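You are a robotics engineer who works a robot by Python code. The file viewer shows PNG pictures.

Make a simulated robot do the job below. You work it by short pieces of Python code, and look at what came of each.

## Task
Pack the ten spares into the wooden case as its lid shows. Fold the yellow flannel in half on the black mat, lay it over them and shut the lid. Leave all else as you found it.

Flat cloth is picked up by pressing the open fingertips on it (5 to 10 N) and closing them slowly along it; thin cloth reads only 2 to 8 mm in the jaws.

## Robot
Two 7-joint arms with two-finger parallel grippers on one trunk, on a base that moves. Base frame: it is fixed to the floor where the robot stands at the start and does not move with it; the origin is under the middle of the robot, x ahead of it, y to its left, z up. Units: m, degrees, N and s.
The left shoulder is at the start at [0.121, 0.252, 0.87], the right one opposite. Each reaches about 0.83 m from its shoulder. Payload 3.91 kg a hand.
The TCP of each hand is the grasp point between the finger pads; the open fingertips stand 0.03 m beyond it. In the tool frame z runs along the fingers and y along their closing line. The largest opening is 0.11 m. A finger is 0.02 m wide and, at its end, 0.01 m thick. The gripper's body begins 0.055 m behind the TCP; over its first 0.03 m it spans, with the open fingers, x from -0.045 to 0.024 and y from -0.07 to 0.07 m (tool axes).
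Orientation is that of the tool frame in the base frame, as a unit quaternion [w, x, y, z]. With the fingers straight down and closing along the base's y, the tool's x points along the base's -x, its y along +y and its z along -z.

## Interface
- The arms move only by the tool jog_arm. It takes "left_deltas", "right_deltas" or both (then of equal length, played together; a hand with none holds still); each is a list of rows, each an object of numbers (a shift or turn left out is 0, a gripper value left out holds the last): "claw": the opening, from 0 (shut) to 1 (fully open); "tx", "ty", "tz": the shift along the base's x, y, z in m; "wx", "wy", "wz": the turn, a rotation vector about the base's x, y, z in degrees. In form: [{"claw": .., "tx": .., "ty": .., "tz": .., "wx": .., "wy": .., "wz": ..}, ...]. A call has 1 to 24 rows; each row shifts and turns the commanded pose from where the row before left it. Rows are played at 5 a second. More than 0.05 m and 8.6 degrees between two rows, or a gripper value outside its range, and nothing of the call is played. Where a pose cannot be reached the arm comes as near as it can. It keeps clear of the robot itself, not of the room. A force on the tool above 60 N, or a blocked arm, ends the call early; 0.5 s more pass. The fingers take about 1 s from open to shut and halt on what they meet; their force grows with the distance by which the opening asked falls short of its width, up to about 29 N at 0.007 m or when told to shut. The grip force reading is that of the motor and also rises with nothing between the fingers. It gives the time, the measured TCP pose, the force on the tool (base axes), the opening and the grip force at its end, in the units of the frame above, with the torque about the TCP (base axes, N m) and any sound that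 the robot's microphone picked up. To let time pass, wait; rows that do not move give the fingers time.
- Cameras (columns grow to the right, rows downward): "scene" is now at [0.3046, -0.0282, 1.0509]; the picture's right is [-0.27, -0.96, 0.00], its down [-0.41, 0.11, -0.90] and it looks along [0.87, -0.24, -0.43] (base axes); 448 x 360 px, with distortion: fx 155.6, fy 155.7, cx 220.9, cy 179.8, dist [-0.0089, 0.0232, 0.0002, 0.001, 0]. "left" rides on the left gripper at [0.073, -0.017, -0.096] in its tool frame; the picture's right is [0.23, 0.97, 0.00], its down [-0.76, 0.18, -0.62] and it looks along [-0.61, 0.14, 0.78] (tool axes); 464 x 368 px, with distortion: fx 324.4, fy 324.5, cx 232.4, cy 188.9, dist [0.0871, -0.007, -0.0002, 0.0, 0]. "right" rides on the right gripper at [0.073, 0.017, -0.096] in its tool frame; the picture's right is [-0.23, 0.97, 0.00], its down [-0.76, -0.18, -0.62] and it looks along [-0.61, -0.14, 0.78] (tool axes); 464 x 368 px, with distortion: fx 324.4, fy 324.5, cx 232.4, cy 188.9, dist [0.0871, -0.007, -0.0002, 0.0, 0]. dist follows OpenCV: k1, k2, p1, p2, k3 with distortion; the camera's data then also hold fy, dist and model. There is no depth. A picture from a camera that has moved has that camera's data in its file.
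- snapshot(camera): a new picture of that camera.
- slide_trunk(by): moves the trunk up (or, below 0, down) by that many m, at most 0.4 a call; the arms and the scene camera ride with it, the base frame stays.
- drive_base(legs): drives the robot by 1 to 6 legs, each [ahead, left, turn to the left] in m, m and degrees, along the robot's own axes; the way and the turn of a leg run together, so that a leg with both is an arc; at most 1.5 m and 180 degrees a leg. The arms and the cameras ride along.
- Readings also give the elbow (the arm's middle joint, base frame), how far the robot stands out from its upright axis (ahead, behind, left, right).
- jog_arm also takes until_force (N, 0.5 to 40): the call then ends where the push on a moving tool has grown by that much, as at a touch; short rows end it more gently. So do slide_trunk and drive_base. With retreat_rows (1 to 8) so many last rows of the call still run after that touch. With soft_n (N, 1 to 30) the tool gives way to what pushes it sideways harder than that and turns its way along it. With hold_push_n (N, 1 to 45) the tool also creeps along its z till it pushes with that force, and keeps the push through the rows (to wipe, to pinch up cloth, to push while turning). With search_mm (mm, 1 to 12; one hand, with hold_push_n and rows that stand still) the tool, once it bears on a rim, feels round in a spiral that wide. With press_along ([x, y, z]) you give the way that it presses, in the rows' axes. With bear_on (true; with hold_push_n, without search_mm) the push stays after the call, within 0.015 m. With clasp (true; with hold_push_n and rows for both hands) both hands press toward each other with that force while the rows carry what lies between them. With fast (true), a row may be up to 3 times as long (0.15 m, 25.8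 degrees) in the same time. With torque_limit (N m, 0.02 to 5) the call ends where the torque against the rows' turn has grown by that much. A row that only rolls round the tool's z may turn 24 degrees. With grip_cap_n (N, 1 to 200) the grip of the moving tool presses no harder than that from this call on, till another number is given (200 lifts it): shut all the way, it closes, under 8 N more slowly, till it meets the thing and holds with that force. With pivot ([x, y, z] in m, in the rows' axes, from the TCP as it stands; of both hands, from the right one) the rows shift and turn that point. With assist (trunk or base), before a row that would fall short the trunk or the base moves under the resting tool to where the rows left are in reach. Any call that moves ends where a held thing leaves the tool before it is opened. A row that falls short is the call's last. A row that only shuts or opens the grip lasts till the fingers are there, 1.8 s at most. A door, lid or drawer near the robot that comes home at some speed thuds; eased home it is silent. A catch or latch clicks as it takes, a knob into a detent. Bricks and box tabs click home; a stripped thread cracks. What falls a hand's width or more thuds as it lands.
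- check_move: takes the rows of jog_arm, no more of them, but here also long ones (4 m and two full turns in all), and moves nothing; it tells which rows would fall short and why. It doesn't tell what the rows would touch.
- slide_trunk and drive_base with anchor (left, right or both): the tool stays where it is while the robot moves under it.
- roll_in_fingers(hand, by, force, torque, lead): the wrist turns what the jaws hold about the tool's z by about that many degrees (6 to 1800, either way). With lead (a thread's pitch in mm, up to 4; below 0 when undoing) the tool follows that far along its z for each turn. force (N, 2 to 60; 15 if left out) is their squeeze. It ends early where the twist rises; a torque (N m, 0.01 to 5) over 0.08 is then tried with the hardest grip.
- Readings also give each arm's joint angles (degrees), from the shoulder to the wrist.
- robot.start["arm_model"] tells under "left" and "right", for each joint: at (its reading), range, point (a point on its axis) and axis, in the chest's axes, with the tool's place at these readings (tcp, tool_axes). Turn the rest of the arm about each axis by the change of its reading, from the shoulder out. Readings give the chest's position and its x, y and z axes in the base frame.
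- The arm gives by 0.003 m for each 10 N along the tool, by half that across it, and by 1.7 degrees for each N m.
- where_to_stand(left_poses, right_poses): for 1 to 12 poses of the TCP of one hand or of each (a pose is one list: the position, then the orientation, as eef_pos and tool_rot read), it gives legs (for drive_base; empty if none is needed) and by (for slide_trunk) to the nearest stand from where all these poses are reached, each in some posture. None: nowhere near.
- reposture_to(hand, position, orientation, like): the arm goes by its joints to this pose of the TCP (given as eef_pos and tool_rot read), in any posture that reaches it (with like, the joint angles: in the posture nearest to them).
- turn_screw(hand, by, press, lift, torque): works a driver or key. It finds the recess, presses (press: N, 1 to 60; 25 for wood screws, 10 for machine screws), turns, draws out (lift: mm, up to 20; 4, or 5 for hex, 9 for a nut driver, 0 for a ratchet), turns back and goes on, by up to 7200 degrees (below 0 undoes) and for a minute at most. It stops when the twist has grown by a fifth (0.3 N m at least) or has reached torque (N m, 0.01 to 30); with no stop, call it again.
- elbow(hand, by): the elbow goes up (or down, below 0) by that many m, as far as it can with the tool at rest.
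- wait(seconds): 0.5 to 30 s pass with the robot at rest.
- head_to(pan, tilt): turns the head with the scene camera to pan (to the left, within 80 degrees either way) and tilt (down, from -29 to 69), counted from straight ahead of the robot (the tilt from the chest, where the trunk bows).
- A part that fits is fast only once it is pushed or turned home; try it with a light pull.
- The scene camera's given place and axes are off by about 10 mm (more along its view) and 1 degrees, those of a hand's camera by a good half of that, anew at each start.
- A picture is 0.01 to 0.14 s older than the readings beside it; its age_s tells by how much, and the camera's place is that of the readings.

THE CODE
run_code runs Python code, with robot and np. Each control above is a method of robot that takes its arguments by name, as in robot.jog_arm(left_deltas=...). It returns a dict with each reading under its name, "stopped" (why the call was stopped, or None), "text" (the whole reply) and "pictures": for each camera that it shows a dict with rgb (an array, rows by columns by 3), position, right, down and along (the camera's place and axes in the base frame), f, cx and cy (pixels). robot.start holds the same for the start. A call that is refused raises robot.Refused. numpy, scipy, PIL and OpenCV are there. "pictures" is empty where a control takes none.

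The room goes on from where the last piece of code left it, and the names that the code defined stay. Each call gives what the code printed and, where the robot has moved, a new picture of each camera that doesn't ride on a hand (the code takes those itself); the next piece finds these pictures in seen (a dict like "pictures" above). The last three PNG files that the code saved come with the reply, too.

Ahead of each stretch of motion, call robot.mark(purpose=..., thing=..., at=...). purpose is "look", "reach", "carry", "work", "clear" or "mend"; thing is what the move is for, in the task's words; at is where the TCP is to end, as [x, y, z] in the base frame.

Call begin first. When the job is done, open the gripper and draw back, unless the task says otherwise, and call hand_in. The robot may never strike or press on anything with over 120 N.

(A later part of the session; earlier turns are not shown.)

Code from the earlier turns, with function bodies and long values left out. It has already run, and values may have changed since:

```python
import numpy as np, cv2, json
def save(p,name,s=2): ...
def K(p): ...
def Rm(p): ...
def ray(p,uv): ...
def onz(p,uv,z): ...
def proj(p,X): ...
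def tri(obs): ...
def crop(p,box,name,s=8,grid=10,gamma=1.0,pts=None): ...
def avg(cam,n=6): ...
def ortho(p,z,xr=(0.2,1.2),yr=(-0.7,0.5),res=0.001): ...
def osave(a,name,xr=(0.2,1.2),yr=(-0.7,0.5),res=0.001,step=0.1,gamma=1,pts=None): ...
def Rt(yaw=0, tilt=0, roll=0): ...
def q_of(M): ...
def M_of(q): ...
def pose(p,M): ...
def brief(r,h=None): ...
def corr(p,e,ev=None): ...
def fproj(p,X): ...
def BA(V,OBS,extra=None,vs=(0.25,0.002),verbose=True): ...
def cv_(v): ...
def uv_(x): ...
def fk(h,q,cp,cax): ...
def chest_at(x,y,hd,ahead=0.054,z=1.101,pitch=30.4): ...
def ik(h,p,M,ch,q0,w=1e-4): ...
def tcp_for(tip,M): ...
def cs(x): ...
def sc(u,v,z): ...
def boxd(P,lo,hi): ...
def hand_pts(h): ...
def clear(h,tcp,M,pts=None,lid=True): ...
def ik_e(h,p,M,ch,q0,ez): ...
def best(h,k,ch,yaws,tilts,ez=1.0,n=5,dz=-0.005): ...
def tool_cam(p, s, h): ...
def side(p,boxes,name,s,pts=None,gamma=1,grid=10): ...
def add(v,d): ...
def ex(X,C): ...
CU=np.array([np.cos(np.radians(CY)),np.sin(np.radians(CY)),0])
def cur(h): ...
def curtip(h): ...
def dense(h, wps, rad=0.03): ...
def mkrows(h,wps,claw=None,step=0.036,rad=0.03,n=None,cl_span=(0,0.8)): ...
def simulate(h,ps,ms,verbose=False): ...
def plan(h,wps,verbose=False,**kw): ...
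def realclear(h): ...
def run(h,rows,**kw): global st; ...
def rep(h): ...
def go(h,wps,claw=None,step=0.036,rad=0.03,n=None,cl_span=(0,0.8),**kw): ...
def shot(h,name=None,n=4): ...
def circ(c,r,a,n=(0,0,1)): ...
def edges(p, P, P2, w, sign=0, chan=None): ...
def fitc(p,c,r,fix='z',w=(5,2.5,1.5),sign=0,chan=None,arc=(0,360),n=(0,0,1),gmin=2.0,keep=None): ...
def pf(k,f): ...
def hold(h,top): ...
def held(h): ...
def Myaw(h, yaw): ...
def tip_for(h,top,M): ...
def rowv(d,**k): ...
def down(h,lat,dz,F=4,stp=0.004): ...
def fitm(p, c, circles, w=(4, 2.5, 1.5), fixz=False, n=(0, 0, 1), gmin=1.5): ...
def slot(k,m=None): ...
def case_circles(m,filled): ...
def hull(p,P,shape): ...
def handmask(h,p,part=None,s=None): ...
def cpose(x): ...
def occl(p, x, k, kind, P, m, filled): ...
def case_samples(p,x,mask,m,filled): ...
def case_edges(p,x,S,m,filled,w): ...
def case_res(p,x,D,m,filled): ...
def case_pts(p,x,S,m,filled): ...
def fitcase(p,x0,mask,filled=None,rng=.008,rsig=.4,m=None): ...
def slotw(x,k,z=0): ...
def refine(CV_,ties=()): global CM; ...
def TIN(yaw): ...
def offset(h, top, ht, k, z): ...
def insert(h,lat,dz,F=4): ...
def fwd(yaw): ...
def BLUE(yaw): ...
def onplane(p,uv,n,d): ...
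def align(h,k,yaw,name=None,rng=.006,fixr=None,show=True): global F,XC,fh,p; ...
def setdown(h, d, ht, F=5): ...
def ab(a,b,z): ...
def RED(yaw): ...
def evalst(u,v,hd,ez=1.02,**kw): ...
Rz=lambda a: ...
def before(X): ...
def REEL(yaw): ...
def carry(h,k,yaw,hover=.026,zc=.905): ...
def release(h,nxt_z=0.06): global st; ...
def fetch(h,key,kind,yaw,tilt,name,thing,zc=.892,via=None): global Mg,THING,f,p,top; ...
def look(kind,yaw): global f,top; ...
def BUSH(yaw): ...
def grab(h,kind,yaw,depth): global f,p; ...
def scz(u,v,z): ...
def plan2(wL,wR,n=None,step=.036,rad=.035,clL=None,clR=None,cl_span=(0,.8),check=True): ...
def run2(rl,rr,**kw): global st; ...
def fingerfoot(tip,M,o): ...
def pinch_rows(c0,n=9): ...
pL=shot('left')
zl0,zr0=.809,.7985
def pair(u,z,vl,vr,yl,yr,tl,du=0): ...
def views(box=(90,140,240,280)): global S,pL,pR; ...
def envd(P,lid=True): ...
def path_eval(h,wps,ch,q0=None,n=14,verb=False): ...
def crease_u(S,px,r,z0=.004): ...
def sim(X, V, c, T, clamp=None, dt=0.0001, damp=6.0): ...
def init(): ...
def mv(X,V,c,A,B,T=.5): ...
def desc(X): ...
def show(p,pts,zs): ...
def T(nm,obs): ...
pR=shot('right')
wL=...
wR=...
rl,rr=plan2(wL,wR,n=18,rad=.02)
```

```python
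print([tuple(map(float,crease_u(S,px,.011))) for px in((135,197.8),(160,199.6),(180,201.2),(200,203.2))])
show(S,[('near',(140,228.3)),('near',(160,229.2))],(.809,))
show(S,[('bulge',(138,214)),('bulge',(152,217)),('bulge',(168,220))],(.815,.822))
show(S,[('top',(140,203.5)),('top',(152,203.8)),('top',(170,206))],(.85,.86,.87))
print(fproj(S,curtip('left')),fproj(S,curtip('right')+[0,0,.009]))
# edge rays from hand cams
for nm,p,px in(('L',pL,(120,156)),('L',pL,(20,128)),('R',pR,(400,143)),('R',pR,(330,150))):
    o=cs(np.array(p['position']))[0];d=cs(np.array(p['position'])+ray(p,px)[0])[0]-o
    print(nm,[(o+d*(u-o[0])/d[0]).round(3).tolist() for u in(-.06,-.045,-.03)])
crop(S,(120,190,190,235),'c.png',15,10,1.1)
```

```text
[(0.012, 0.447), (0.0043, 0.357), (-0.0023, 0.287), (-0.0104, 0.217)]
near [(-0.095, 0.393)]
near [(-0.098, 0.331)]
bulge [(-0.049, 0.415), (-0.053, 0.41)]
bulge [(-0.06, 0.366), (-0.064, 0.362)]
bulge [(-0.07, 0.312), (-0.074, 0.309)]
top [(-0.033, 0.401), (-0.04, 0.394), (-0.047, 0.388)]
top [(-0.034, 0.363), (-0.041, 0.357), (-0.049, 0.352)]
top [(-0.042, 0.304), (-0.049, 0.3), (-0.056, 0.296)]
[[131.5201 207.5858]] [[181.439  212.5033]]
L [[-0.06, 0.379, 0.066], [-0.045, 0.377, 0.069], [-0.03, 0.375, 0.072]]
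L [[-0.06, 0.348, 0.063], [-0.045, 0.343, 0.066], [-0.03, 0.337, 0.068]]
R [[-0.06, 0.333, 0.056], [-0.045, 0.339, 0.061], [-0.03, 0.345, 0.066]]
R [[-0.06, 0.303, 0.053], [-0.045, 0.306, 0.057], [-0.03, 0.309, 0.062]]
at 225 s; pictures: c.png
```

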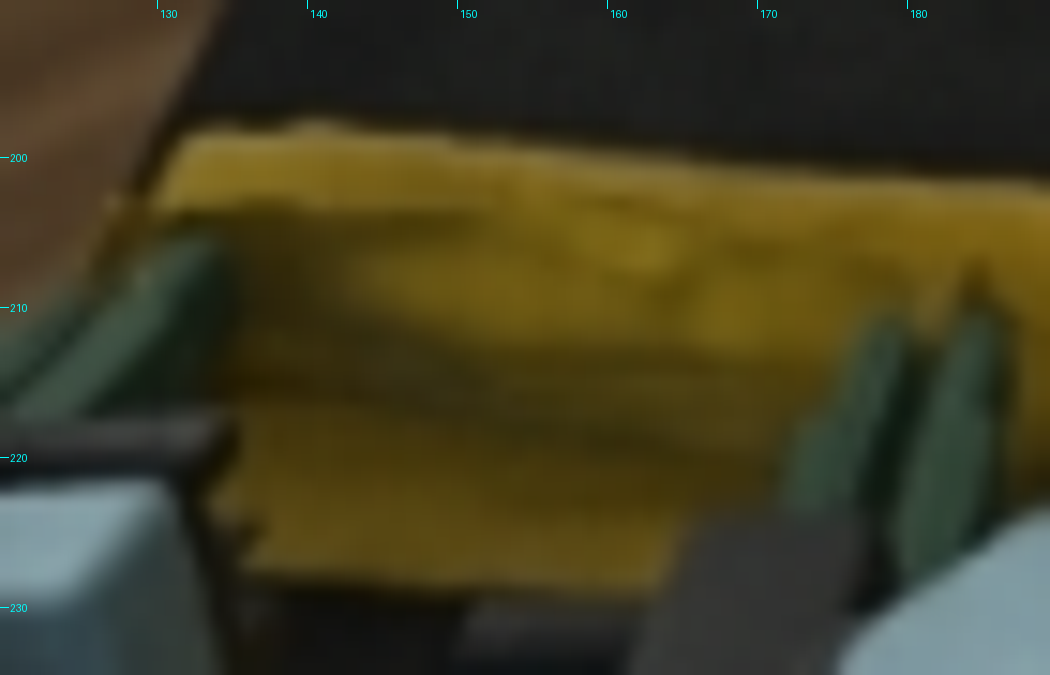

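```python
wL=[(scz(-.069,.417,zl0+.045),Rt(-20,65))]
wR=[(scz(-.087,.263,zr0+.039),Rt(-23,73))]
rl0,rr0=plan2(wL,wR,n=3)
for r in rl0+rr0:r['claw']=0.
robot.mark(purpose='work',thing='yellow flannel',at=[float(x) for x in tcp_for(*wL[-1])])
run2(rl0,rr0)
S=shot('scene');crop(S,(110,180,210,245),'d.png',11,10,.8)
wL=[(scz(-.078,.417,zl0+.052),Rt(-20,64)),(scz(-.105,.419,zl0+.080),Rt(-20,57)),(scz(-.10,.425,zl0+.115),Rt(-24,25)),(scz(-.07,.425,zl0+.11),Rt(-26,6))]
wR=[(scz(-.096,.262,zr0+.046),Rt(-23,72)),(scz(-.123,.258,zr0+.076),Rt(-23,62)),(scz(-.115,.25,zr0+.115),Rt(-26,27)),(scz(-.085,.25,zr0+.11),Rt(-27,6))]
rl,rr=plan2(wL,wR,n=20,rad=.015)
for rows in(rl,rr):
    for i,r in enumerate(rows): r['claw']=[.2,.32,.38][i] if i<3 else .42
```

```text
left 3 {'hand': ('shelf', 0.013, 0), 'upper': ('tray', 0.095, 3), 'fore': ('tray', 0.058, 0), 'fing': ('tray', 0.078, 3)} [  99.   61. -101.  139.   -6.  -76.   96.] [0.548 0.613 1.019]
right 3 {'hand': ('tab', 0.024, 0), 'upper': ('tab', 0.137, 3), 'fore': ('tab', 0.089, 0), 'fing': ('shelf', 0.16, 3)} [ 111.  -12. -118.  103.   16. -114.  125.] [ 0.469 -0.085  1.027]
hands apart 0.008
every row is in reach
t 226.3 stop None tip [0.7112 0.2462 0.8541] F [-1.5, -3.3, -0.5] open 0.0029 28.9 q [99.6, 60.9, -101.6, 138.8, -6.3, -76.7, 96.5] elb [0.55, 0.6118, 1.0211] chest [0.2034, 0.1694, 1.1027]
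    {'hand': ('shelf', 0.017), 'upper': ('tray', 0.097), 'fore': ('tray', 0.063)} {"left joints allow a turn about the tool's z of": [290.0, -180.0], "right joints allow a turn about the tool's z of": [110.0, -20.0]}
t 226.3 stop None tip [0.6305 0.1137 0.8379] F [1.6, 1.3, -0.9] open 0.0072 13.3 q [111.1, -11.8, -117.8, 103.4, 15.8, -113.6, 124.9] elb [0.4691, -0.084, 1.0271] chest [0.2034, 0.1694, 1.1027]
    {'hand': ('tab', 0.031), 'upper': ('tab', 0.138), 'fore': ('tab', 0.096)} {"left joints allow a turn about the tool's z of": [290.0, -180.0], "right joints allow a turn about the tool's z of": [110.0, -20.0]}
left 20 {'hand': ('shelf', 0.017, 0), 'upper': ('tray', 0.017, 7), 'fore': ('tray', 0.017, 7), 'fing': ('tray', 0.076, 1)} [  94.   41.  -47.  109.   73. -115.   47.] [0.596 0.52  0.994]
right 20 {'hand': ('tab', 0.031, 0), 'upper': ('tab', 0.137, 0), 'fore': ('tab', 0.095, 0), 'fing': ('shelf', 0.16, 0)} [ 112.    0.  -74.   88.   74. -106.   92.] [ 0.464 -0.152  1.051]
hands apart 0.008
left hand would fall short: row 3, 4 (row 3: joint 4 at its end (1 is at the shoulder); short by 0.015 m and 3.0 degrees; another posture of the arm reaches the last pose; with assist the robot looks for a place from which the rows are in reach)
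at 226 s; pictures: scene, d.png
```

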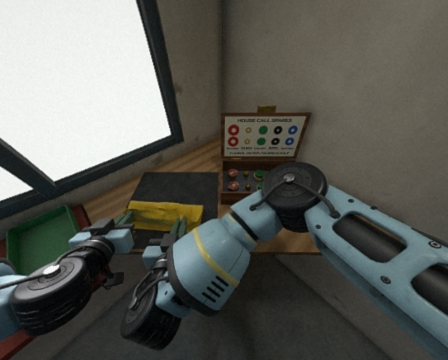

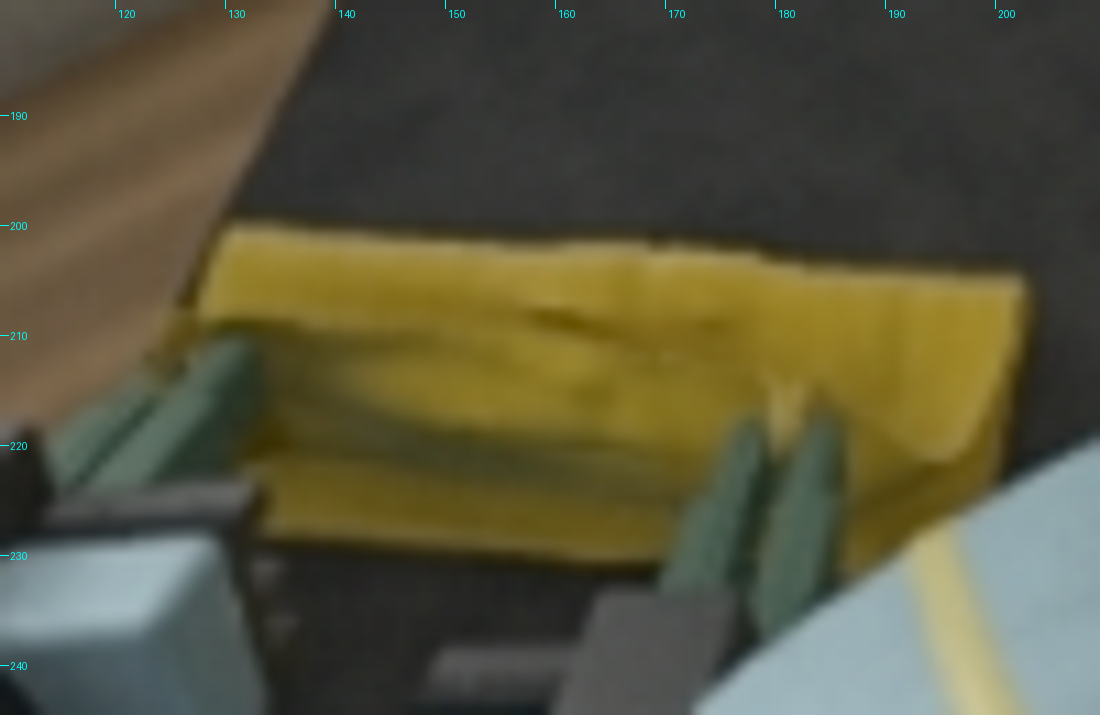

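```python
wL=[(scz(-.080,.417,zl0+.054),Rt(-20,61)),(scz(-.103,.417,zl0+.080),Rt(-21,44)),(scz(-.098,.425,zl0+.112),Rt(-24,20)),(scz(-.075,.428,zl0+.11),Rt(-26,6))]
rows=plan('left',wL,n=18,rad=.012)
for i,r in enumerate(rows): r['claw']=[.2,.32,.38][i] if i<3 else .42
print(robot.check_move(left_deltas=rows)['text'])
rows_,ps,ms=mkrows('left',wL,n=18,rad=.012)
B,rb=hand_pts('right');pr,mr=cur('right');B=B@mr.T+pr;A0,ra=hand_pts('left')
print(min((np.linalg.norm((A0@m.T+p)[:,None]-B[None],axis=2)-ra[:,None]-rb[None]).min() for p,m in zip(ps,ms)))
```

```text
rows 18 {'hand': ('shelf', 0.017, 0), 'upper': ('tray', 0.096, 0), 'fore': ('tray', 0.062, 0), 'fing': ('tray', 0.078, 0)} [125.  51. -88. 110.  90. -91.  51.] [0.593 0.561 1.112]
every row is in reach
every row is in reach
0.007596929922846711
at 226 s; pictures: scene
```

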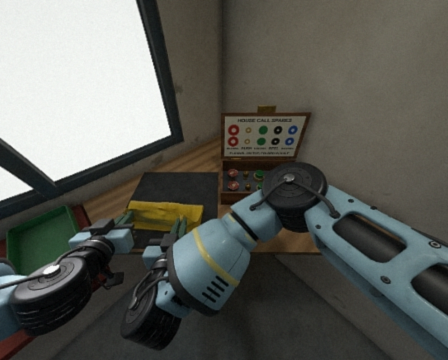

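```python
robot.mark(purpose='clear',thing='yellow flannel',at=[float(x) for x in tcp_for(*wL[-1])])
run('left',rows);rep('right')
views((100,150,250,290));crop(S,(105,180,210,245),'c.png',10,10,.7)
crop(pL,(0,0,464,220),'a.png',2,20,1.);crop(pR,(0,0,464,260),'b.png',2,20,1.)
```

```text
t 230.1 stop None tip [0.7099 0.2594 0.9185] F [-0.3, 0.4, -0.2] open 0.0464 0.1 q [126.1, 51.4, -89.1, 110.2, 90.5, -90.4, 50.7] elb [0.593, 0.5599, 1.114] chest [0.2037, 0.1693, 1.1012]
    {'hand': ('w1', 0.124), 'upper': ('w1', 0.122), 'fore': ('w1', 0.122)} {"left joints allow a turn about the tool's z of": [220.0, -120.0]}
t 230.1 stop None tip [0.6309 0.1125 0.8373] F [-0.5, -1.9, -1.3] open 0.0068 12.2 q [111.3, -11.7, -117.5, 103.5, 16.2, -113.7, 124.6] elb [0.4691, -0.085, 1.0261] chest [0.2037, 0.1693, 1.1012]
    {'hand': ('tab', 0.031), 'upper': ('tab', 0.137), 'fore': ('tab', 0.095)} {"left joints allow a turn about the tool's z of": [220.0, -120.0]}
at 230 s; pictures: scene, c.png, a.png, b.png
```

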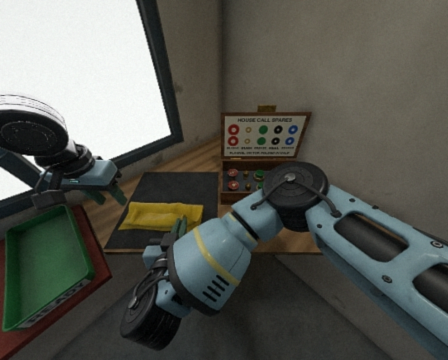

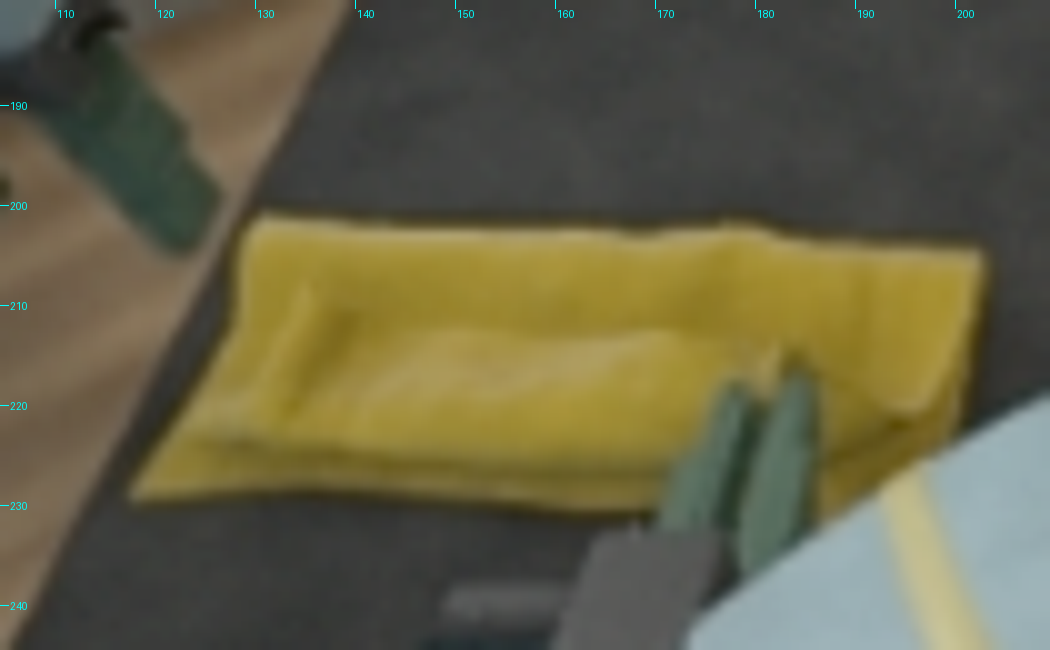

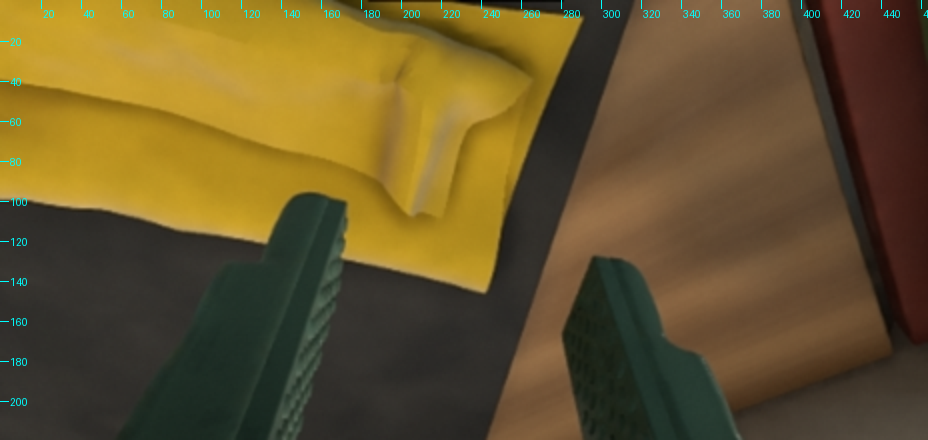

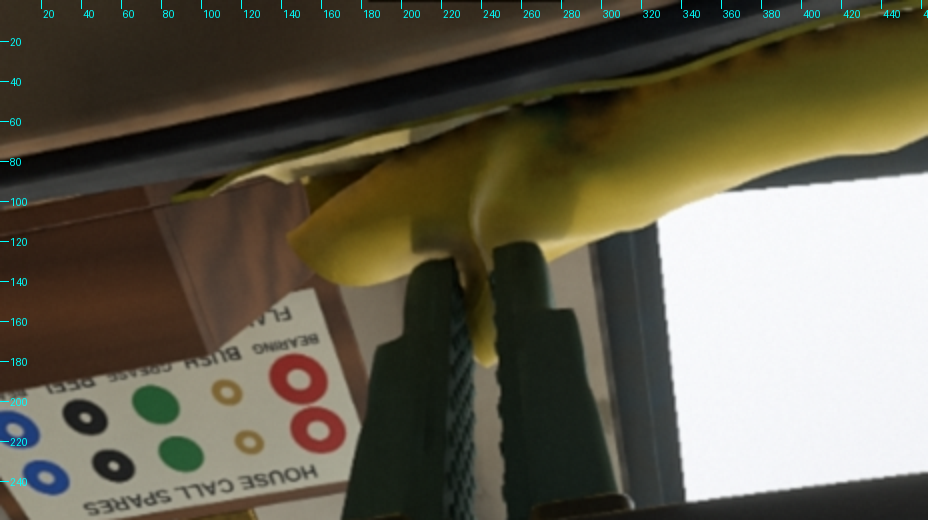

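```python
pL6=pL
show(pL,[('edge',(170,84)),('edge',(130,71)),('edge',(80,55)),('ridge',(207,107)),('corner',(220,108)),('crease',(242,146)),('crease',(190,133)),('crease',(100,116)),('2nd',(265,38)),('2nd',(200,12)),('NL',(291,9))],(.808,.818,.826))
show(S,[('edge',(140,213)),('edge',(155,212.5)),('crease',(140,201.7)),('2nd',(140,224)),('NL',(117.5,229.3))],(.808,.818,.826))
wL=[(scz(-.04,.412,zl0+.075),Rt(-85,0)),(scz(-.022,.402,zl0+.045),Rt(-117,0))]
rows=plan('left',wL,claw=0.,rad=.03,verbose=False)
rows_,ps,ms=mkrows('left',wL,rad=.03)
def apart(h,ps,ms):
    o='right' if h=='left' else 'left';B,rb=hand_pts(o);pr,mr=cur(o);B=B@mr.T+pr;A0,ra=hand_pts(h)
    return round(min((np.linalg.norm((A0@m.T+p)[:,None]-B[None],axis=2)-ra[:,None]-rb[None]).min() for p,m in zip(ps,ms)),3)
print(apart('left',ps,ms))
```

```text
edge [(-0.033, 0.392), (-0.038, 0.393), (-0.043, 0.394)]
edge [(-0.036, 0.365), (-0.041, 0.368), (-0.046, 0.369)]
edge [(-0.04, 0.334), (-0.045, 0.338), (-0.049, 0.341)]
ridge [(-0.021, 0.421), (-0.027, 0.42), (-0.031, 0.42)]
corner [(-0.022, 0.43), (-0.028, 0.429), (-0.032, 0.429)]
crease [(0.009, 0.454), (0.002, 0.452), (-0.004, 0.451)]
crease [(0.005, 0.411), (-0.002, 0.411), (-0.008, 0.411)]
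crease [(0.004, 0.343), (-0.003, 0.346), (-0.008, 0.349)]
2nd [(-0.076, 0.45), (-0.08, 0.448), (-0.082, 0.447)]
2nd [(-0.082, 0.407), (-0.085, 0.408), (-0.088, 0.408)]
NL [(-0.095, 0.46), (-0.097, 0.458), (-0.099, 0.456)]
edge [(-0.041, 0.413), (-0.047, 0.407), (-0.053, 0.402)]
edge [(-0.039, 0.364), (-0.045, 0.359), (-0.051, 0.355)]
crease [(0.005, 0.43), (-0.003, 0.424), (-0.009, 0.418)]
2nd [(-0.081, 0.398), (-0.086, 0.392), (-0.091, 0.387)]
NL [(-0.098, 0.459), (-0.103, 0.452), (-0.107, 0.446)]
rows 14 {'hand': ('w1', 0.101, 14), 'upper': ('w1', 0.119, 5), 'fore': ('w1', 0.119, 5), 'fing': ('tray', 0.108, 0)} [120.  39. -92.  92.  89. -88. -46.] [0.62  0.494 1.087]
every row is in reach
0.076
at 230 s; pictures: scene
```

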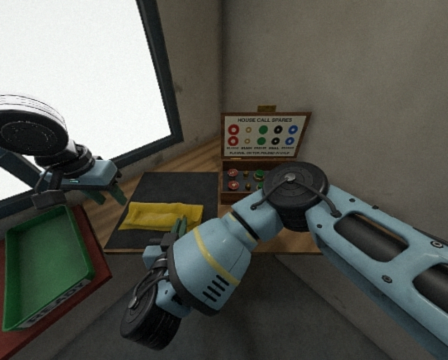

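```python
wL=[(scz(-.04,.40,zl0+.075),Rt(-85,0)),(scz(-.025,.388,zl0+.045),Rt(-117,0)),(scz(-.026,.388,zl0+.006),Rt(-117,0))]
rows=plan('left',wL,claw=0.,rad=.02,cl_span=(0,.6));print(apart('left',*mkrows('left',wL,rad=.02)[1:]))
robot.mark(purpose='work',thing='yellow flannel',at=[float(x) for x in tcp_for(*wL[-1])])
run('left',rows)
views((100,150,250,290));crop(S,(105,180,210,245),'c.png',10,10,.7)
crop(pL,(0,0,464,300),'a.png',2,20,1.);crop(pR,(0,0,464,260),'b.png',2,20,1.)
```

```text
rows 15 {'hand': ('tab', 0.09, 15), 'upper': ('w1', 0.119, 5), 'fore': ('w1', 0.119, 5), 'fing': ('tray', 0.108, 0)} [116.  38. -94.  93.  86. -84. -44.] [0.622 0.486 1.069]
every row is in reach
0.059
t 233.6 stop None tip [0.7371 0.2024 0.8158] F [0.1, 0.2, -0.4] open 0.0 22.5 q [115.8, 37.8, -93.0, 92.8, 85.9, -84.4, -43.4] elb [0.621, 0.4872, 1.068] chest [0.2033, 0.1695, 1.1019]
    {'hand': ('tab', 0.091), 'upper': ('w1', 0.122), 'fore': ('w1', 0.122)} {"left joints allow a turn about the tool's z of": [120.0, -210.0]}
at 234 s; pictures: scene, c.png, a.png, b.png
```

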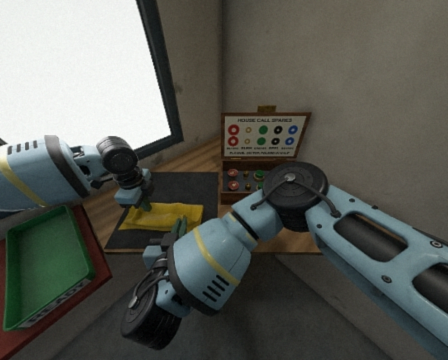

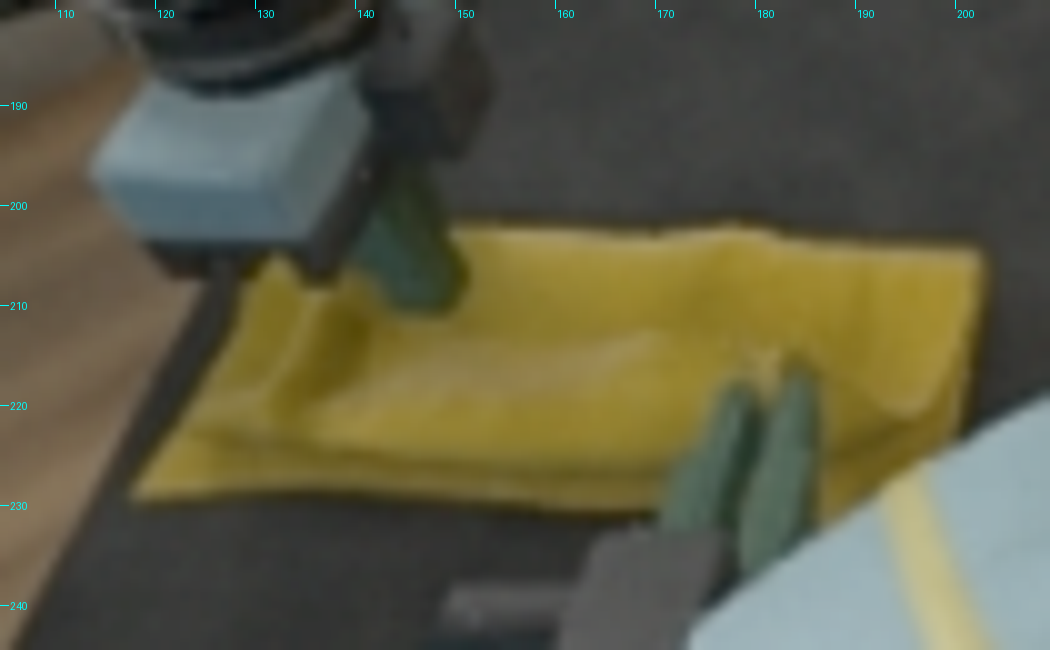

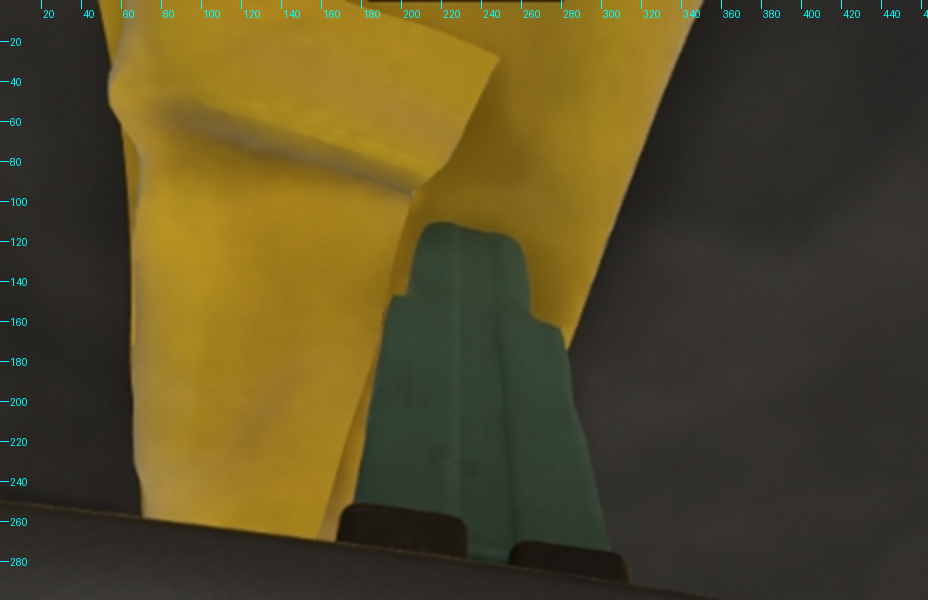

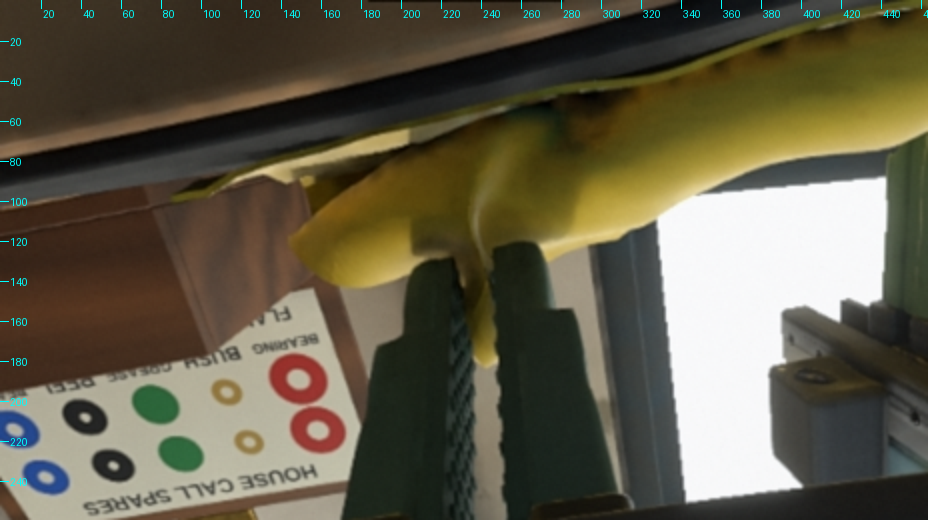

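```python
p,M=cur('left');ax=M[:,1].copy();ax[2]=0;ax/=np.linalg.norm(ax);print(ax,CU)
n=11;op=np.linspace(0,.088,n+1)[1:]
rows=[{'claw':0.}]*4+[rowv(-ax*.004,claw=float(o/.11)) for o in op]
robot.mark(purpose='work',thing='yellow flannel',at=[float(x) for x in p-ax*.044])
st=robot.jog_arm(left_deltas=rows,hold_push_n=3,press_along=[0,0,-1]);rep('left');rep('right');print(cs(curtip('left')))
views((100,150,250,290));crop(S,(105,180,210,245),'c.png',10,10,.7)
crop(pL,(0,0,464,300),'a.png',2,20,1.);crop(pR,(0,0,464,260),'b.png',2,20,1.)
```

```text
[ 0.8904 -0.4551  0.    ] [ 0.9106 -0.4134  0.    ]
t 236.9 stop None tip [0.6985 0.222  0.8091] F [0.8, -0.6, 2.3] open 0.0878 0.3 q [114.4, 43.2, -92.9, 103.8, 84.0, -84.1, -37.7] elb [0.6121, 0.5169, 1.063] chest [0.2033, 0.1694, 1.1019]
    {'hand': ('tab', 0.084), 'upper': ('w1', 0.12), 'fore': ('w1', 0.12)} {"left joints allow a turn about the tool's z of": [130.0, -210.0]}
t 236.9 stop None tip [0.6308 0.1127 0.8375] F [-0.6, -1.8, -1.5] open 0.0068 12.1 q [111.2, -11.7, -117.6, 103.4, 16.1, -113.6, 124.7] elb [0.469, -0.0849, 1.027] chest [0.2033, 0.1694, 1.1019]
    {'hand': ('tab', 0.031), 'upper': ('tab', 0.137), 'fore': ('tab', 0.095)} {"left joints allow a turn about the tool's z of": [130.0, -210.0]}
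[[-0.0699  0.39    0.0061]]
at 237 s; pictures: scene, c.png, a.png, b.png
```

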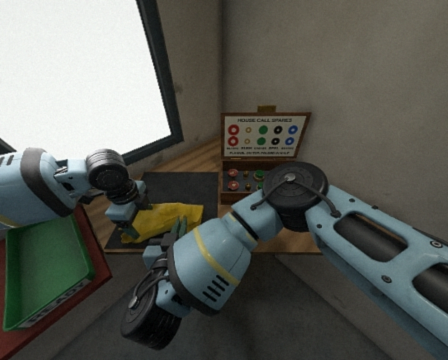

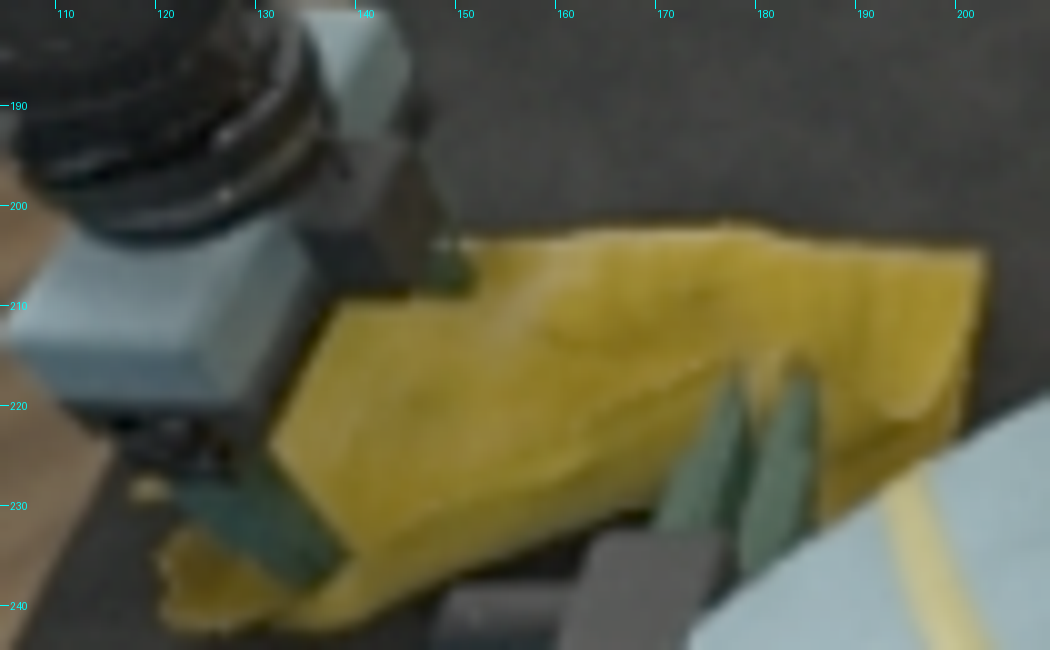

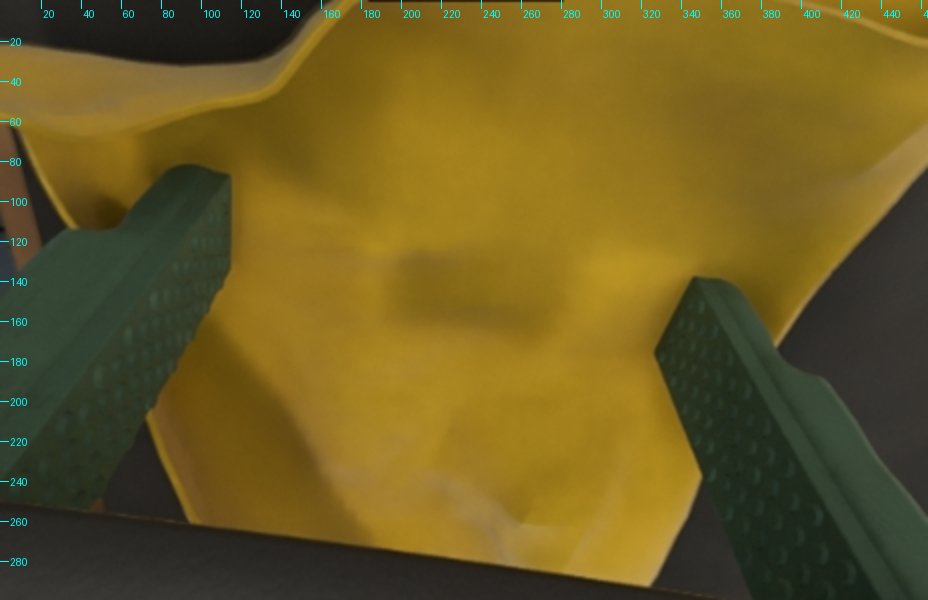

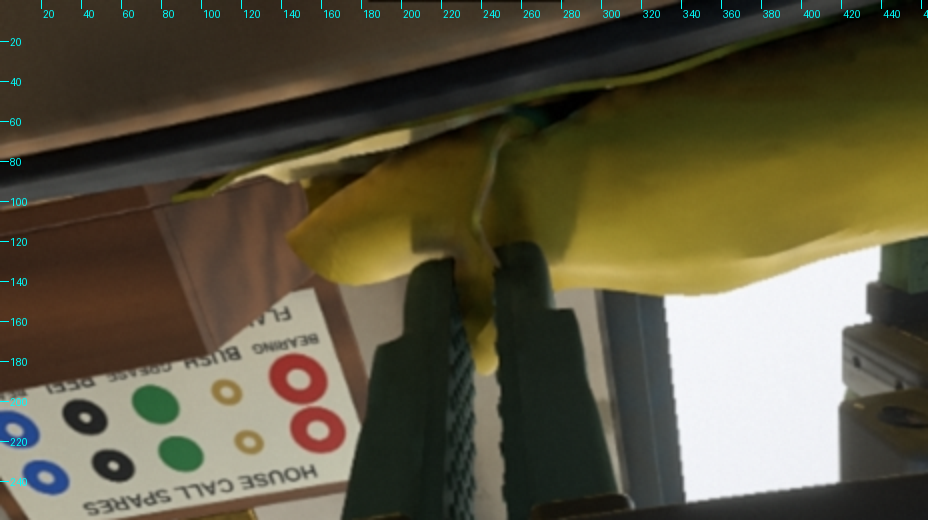

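```python
rows=[rowv(-ax*.0037,claw=float(o/.11)) for o in (.0953,.1027,.11)]+[{'claw':1.}]
robot.mark(purpose='work',thing='yellow flannel',at=[float(x) for x in cur('left')[0]-ax*.011])
st=robot.jog_arm(left_deltas=rows,hold_push_n=3,press_along=[0,0,-1]);rep('left');print(cs(curtip('left')))
wR=[(scz(-.097,.261,zr0+.046),Rt(-23,71)),(scz(-.128,.255,zr0+.074),Rt(-23,58)),(scz(-.122,.245,zr0+.112),Rt(-20,25)),(scz(-.09,.245,zr0+.11),Rt(5,5))]
rows=plan('right',wR,n=19,rad=.012);print(apart('right',*mkrows('right',wR,rad=.012)[1:]))
for i,r in enumerate(rows): r['claw']=[.24,.34,.38][i] if i<3 else .42
S=shot('scene');crop(S,(105,180,210,255),'c.png',10,10,.7)
```

```text
t 238.0 stop None tip [0.6889 0.2264 0.809 ] F [1.6, -0.5, 2.5] open 0.1094 0.1 q [114.2, 44.5, -92.9, 106.5, 83.4, -84.1, -36.2] elb [0.6091, 0.5241, 1.062] chest [0.2034, 0.1693, 1.1019]
    {'hand': ('tray', 0.083), 'upper': ('w1', 0.12), 'fore': ('w1', 0.12)} {"left joints allow a turn about the tool's z of": [130.0, -210.0]}
[[-0.0805  0.3901  0.006 ]]
rows 19 {'hand': ('tab', 0.031, 0), 'upper': ('tab', 0.137, 0), 'fore': ('tab', 0.095, 0), 'fing': ('shelf', 0.161, 0)} [ 113.    3.  -75.   91.   78. -102.   62.] [ 0.46  -0.168  1.056]
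every row is in reach
0.01
at 238 s; pictures: scene, c.png
```

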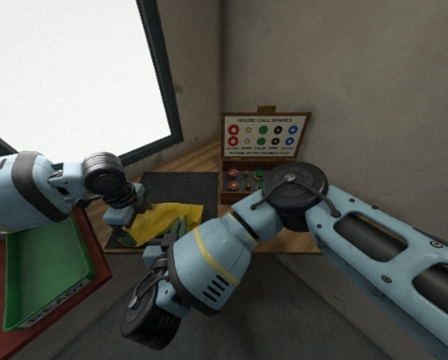

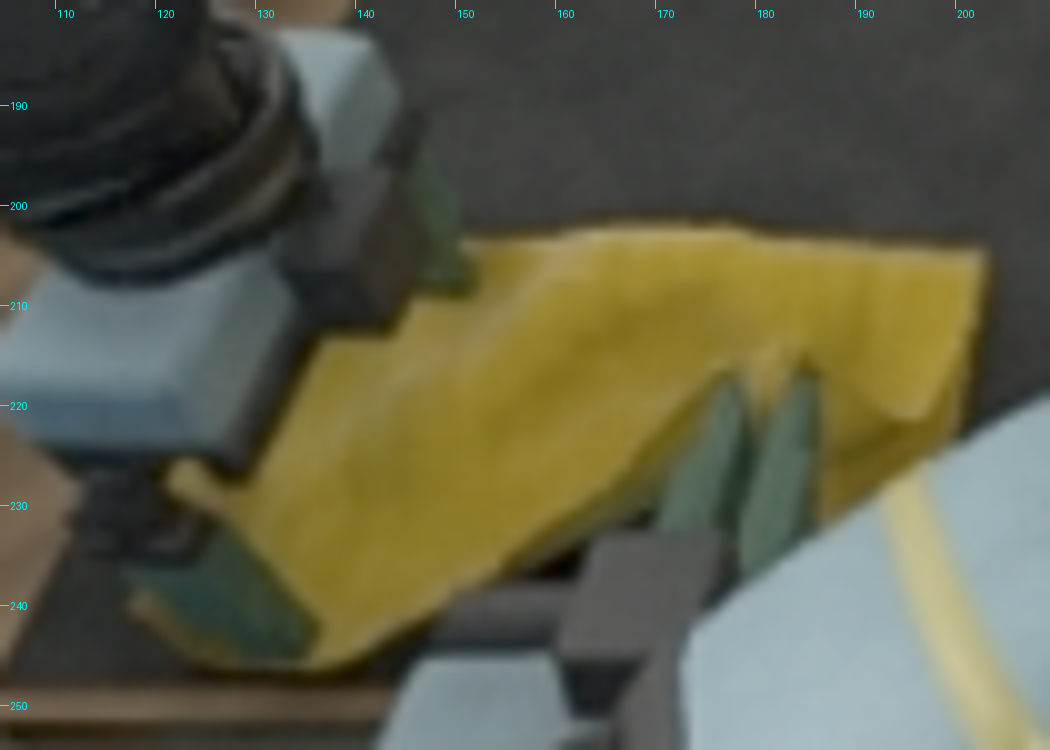

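```python
robot.mark(purpose='clear',thing='yellow flannel',at=[float(x) for x in tcp_for(*wR[-1])])
run('right',rows);rep('left')
views((100,150,250,290));crop(S,(105,180,210,255),'c.png',10,10,.7)
crop(pL,(0,0,464,300),'a.png',2,20,1.);crop(pR,(0,0,464,260),'b.png',2,20,1.)
```

```text
t 242.1 stop None tip [0.6196 0.099  0.9085] F [-0.5, -0.3, -0.1] open 0.0461 0.0 q [121.5, 4.5, -86.2, 91.0, 86.8, -91.6, 62.8] elb [0.4589, -0.176, 1.1059] chest [0.2026, 0.1698, 1.1057]
    {'hand': ('case', 0.146), 'upper': ('case', 0.192), 'fore': ('case', 0.192)} {"right joints allow a turn about the tool's z of": [110.0, -230.0]}
t 242.1 stop None tip [0.6884 0.2266 0.8089] F [1.2, 0.0, 3.2] open 0.1094 0.1 q [113.6, 44.3, -93.2, 106.3, 83.1, -83.7, -36.2] elb [0.6079, 0.5242, 1.065] chest [0.2026, 0.1698, 1.1057]
    {'hand': ('tray', 0.083), 'upper': ('w1', 0.121), 'fore': ('w1', 0.121)} {"right joints allow a turn about the tool's z of": [110.0, -230.0]}
at 242 s; pictures: scene, c.png, a.png, b.png
```

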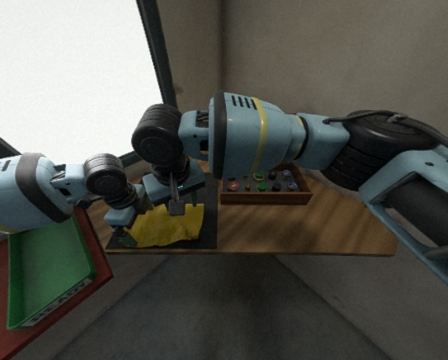

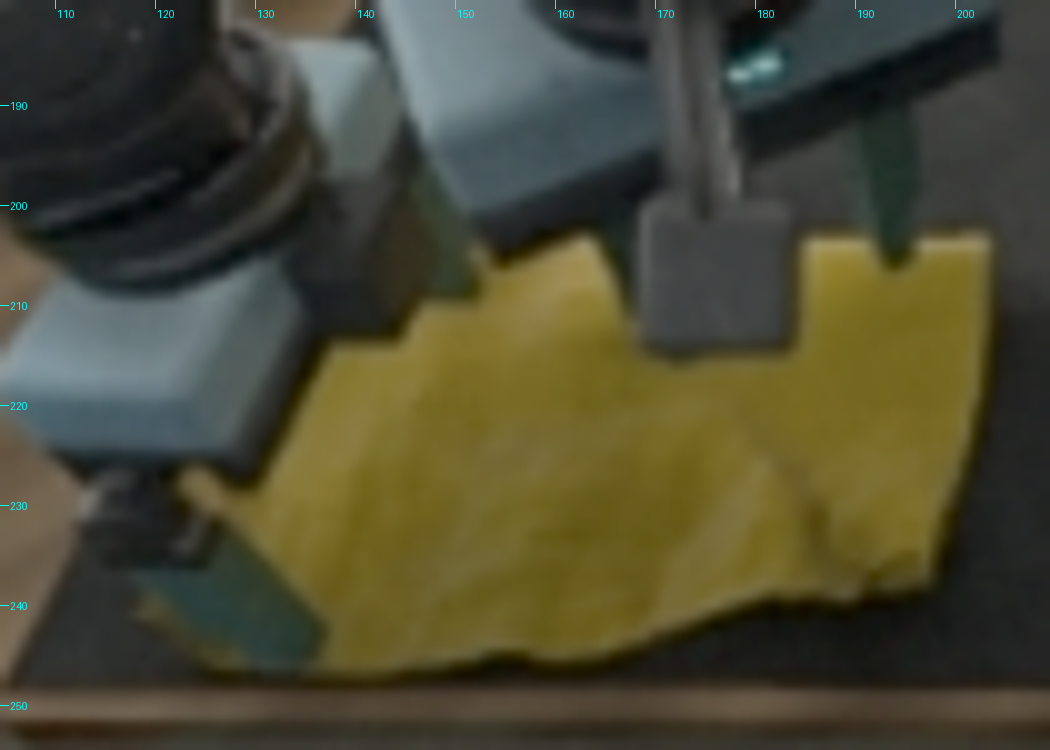

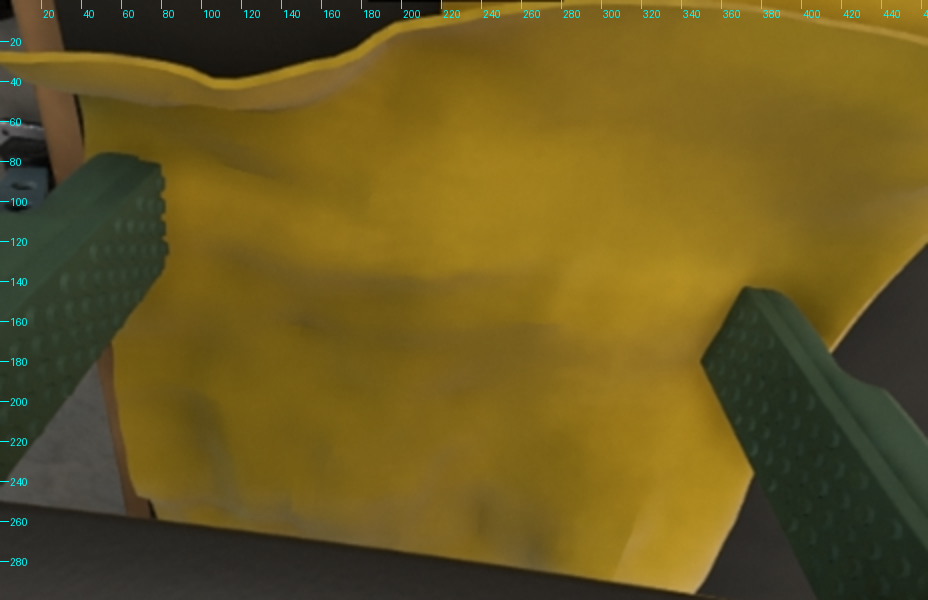

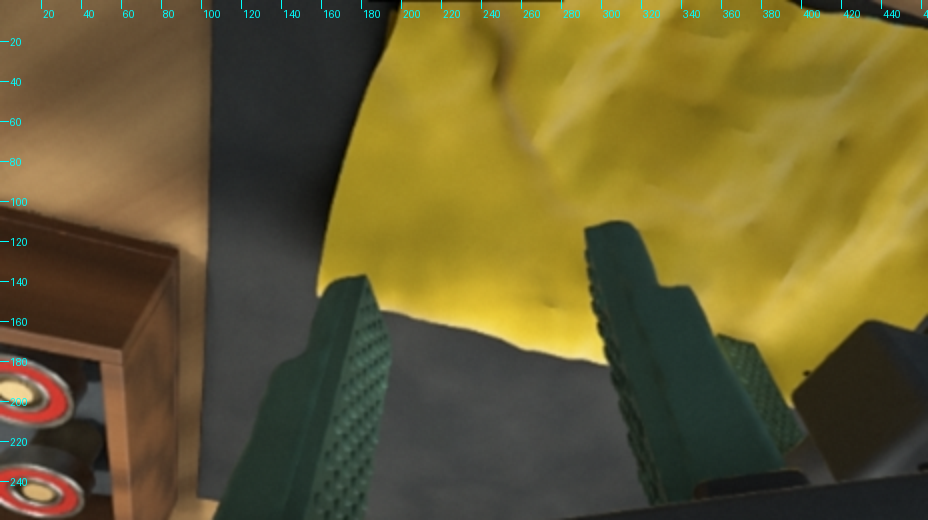

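```python
wR=[(scz(-.068,.243,zr0+.05),Rt(-26,-14))]
rows=plan('right',wR,n=6);print(apart('right',*mkrows('right',wR)[1:]))
robot.mark(purpose='reach',thing='yellow flannel',at=[float(x) for x in tcp_for(*wR[-1])])
run('right',rows)
views((100,150,250,290));crop(S,(105,180,210,255),'c.png',10,10,.7)
crop(pL,(0,0,464,300),'a.png',2,20,1.);crop(pR,(0,0,464,260),'b.png',2,20,1.)
```

```text
rows 6 {'hand': ('case', 0.061, 6), 'upper': ('case', 0.155, 6), 'fore': ('case', 0.141, 6), 'fing': ('shelf', 0.197, 3)} [114.  -0. -86.  68.  96. -95.  76.] [ 0.464 -0.149  1.06 ]
every row is in reach
0.008
t 243.8 stop None tip [0.6402 0.0869 0.8487] F [0.1, 0.1, 0.2] open 0.0461 0.1 q [114.9, -0.1, -86.9, 67.8, 97.2, -94.3, 76.3] elb [0.4649, -0.1501, 1.0609] chest [0.2032, 0.1694, 1.1014]
    {'hand': ('case', 0.061), 'upper': ('case', 0.155), 'fore': ('case', 0.142)} {"right joints allow a turn about the tool's z of": [100.0, -240.0]}
at 244 s; pictures: scene, c.png, a.png, b.png
```

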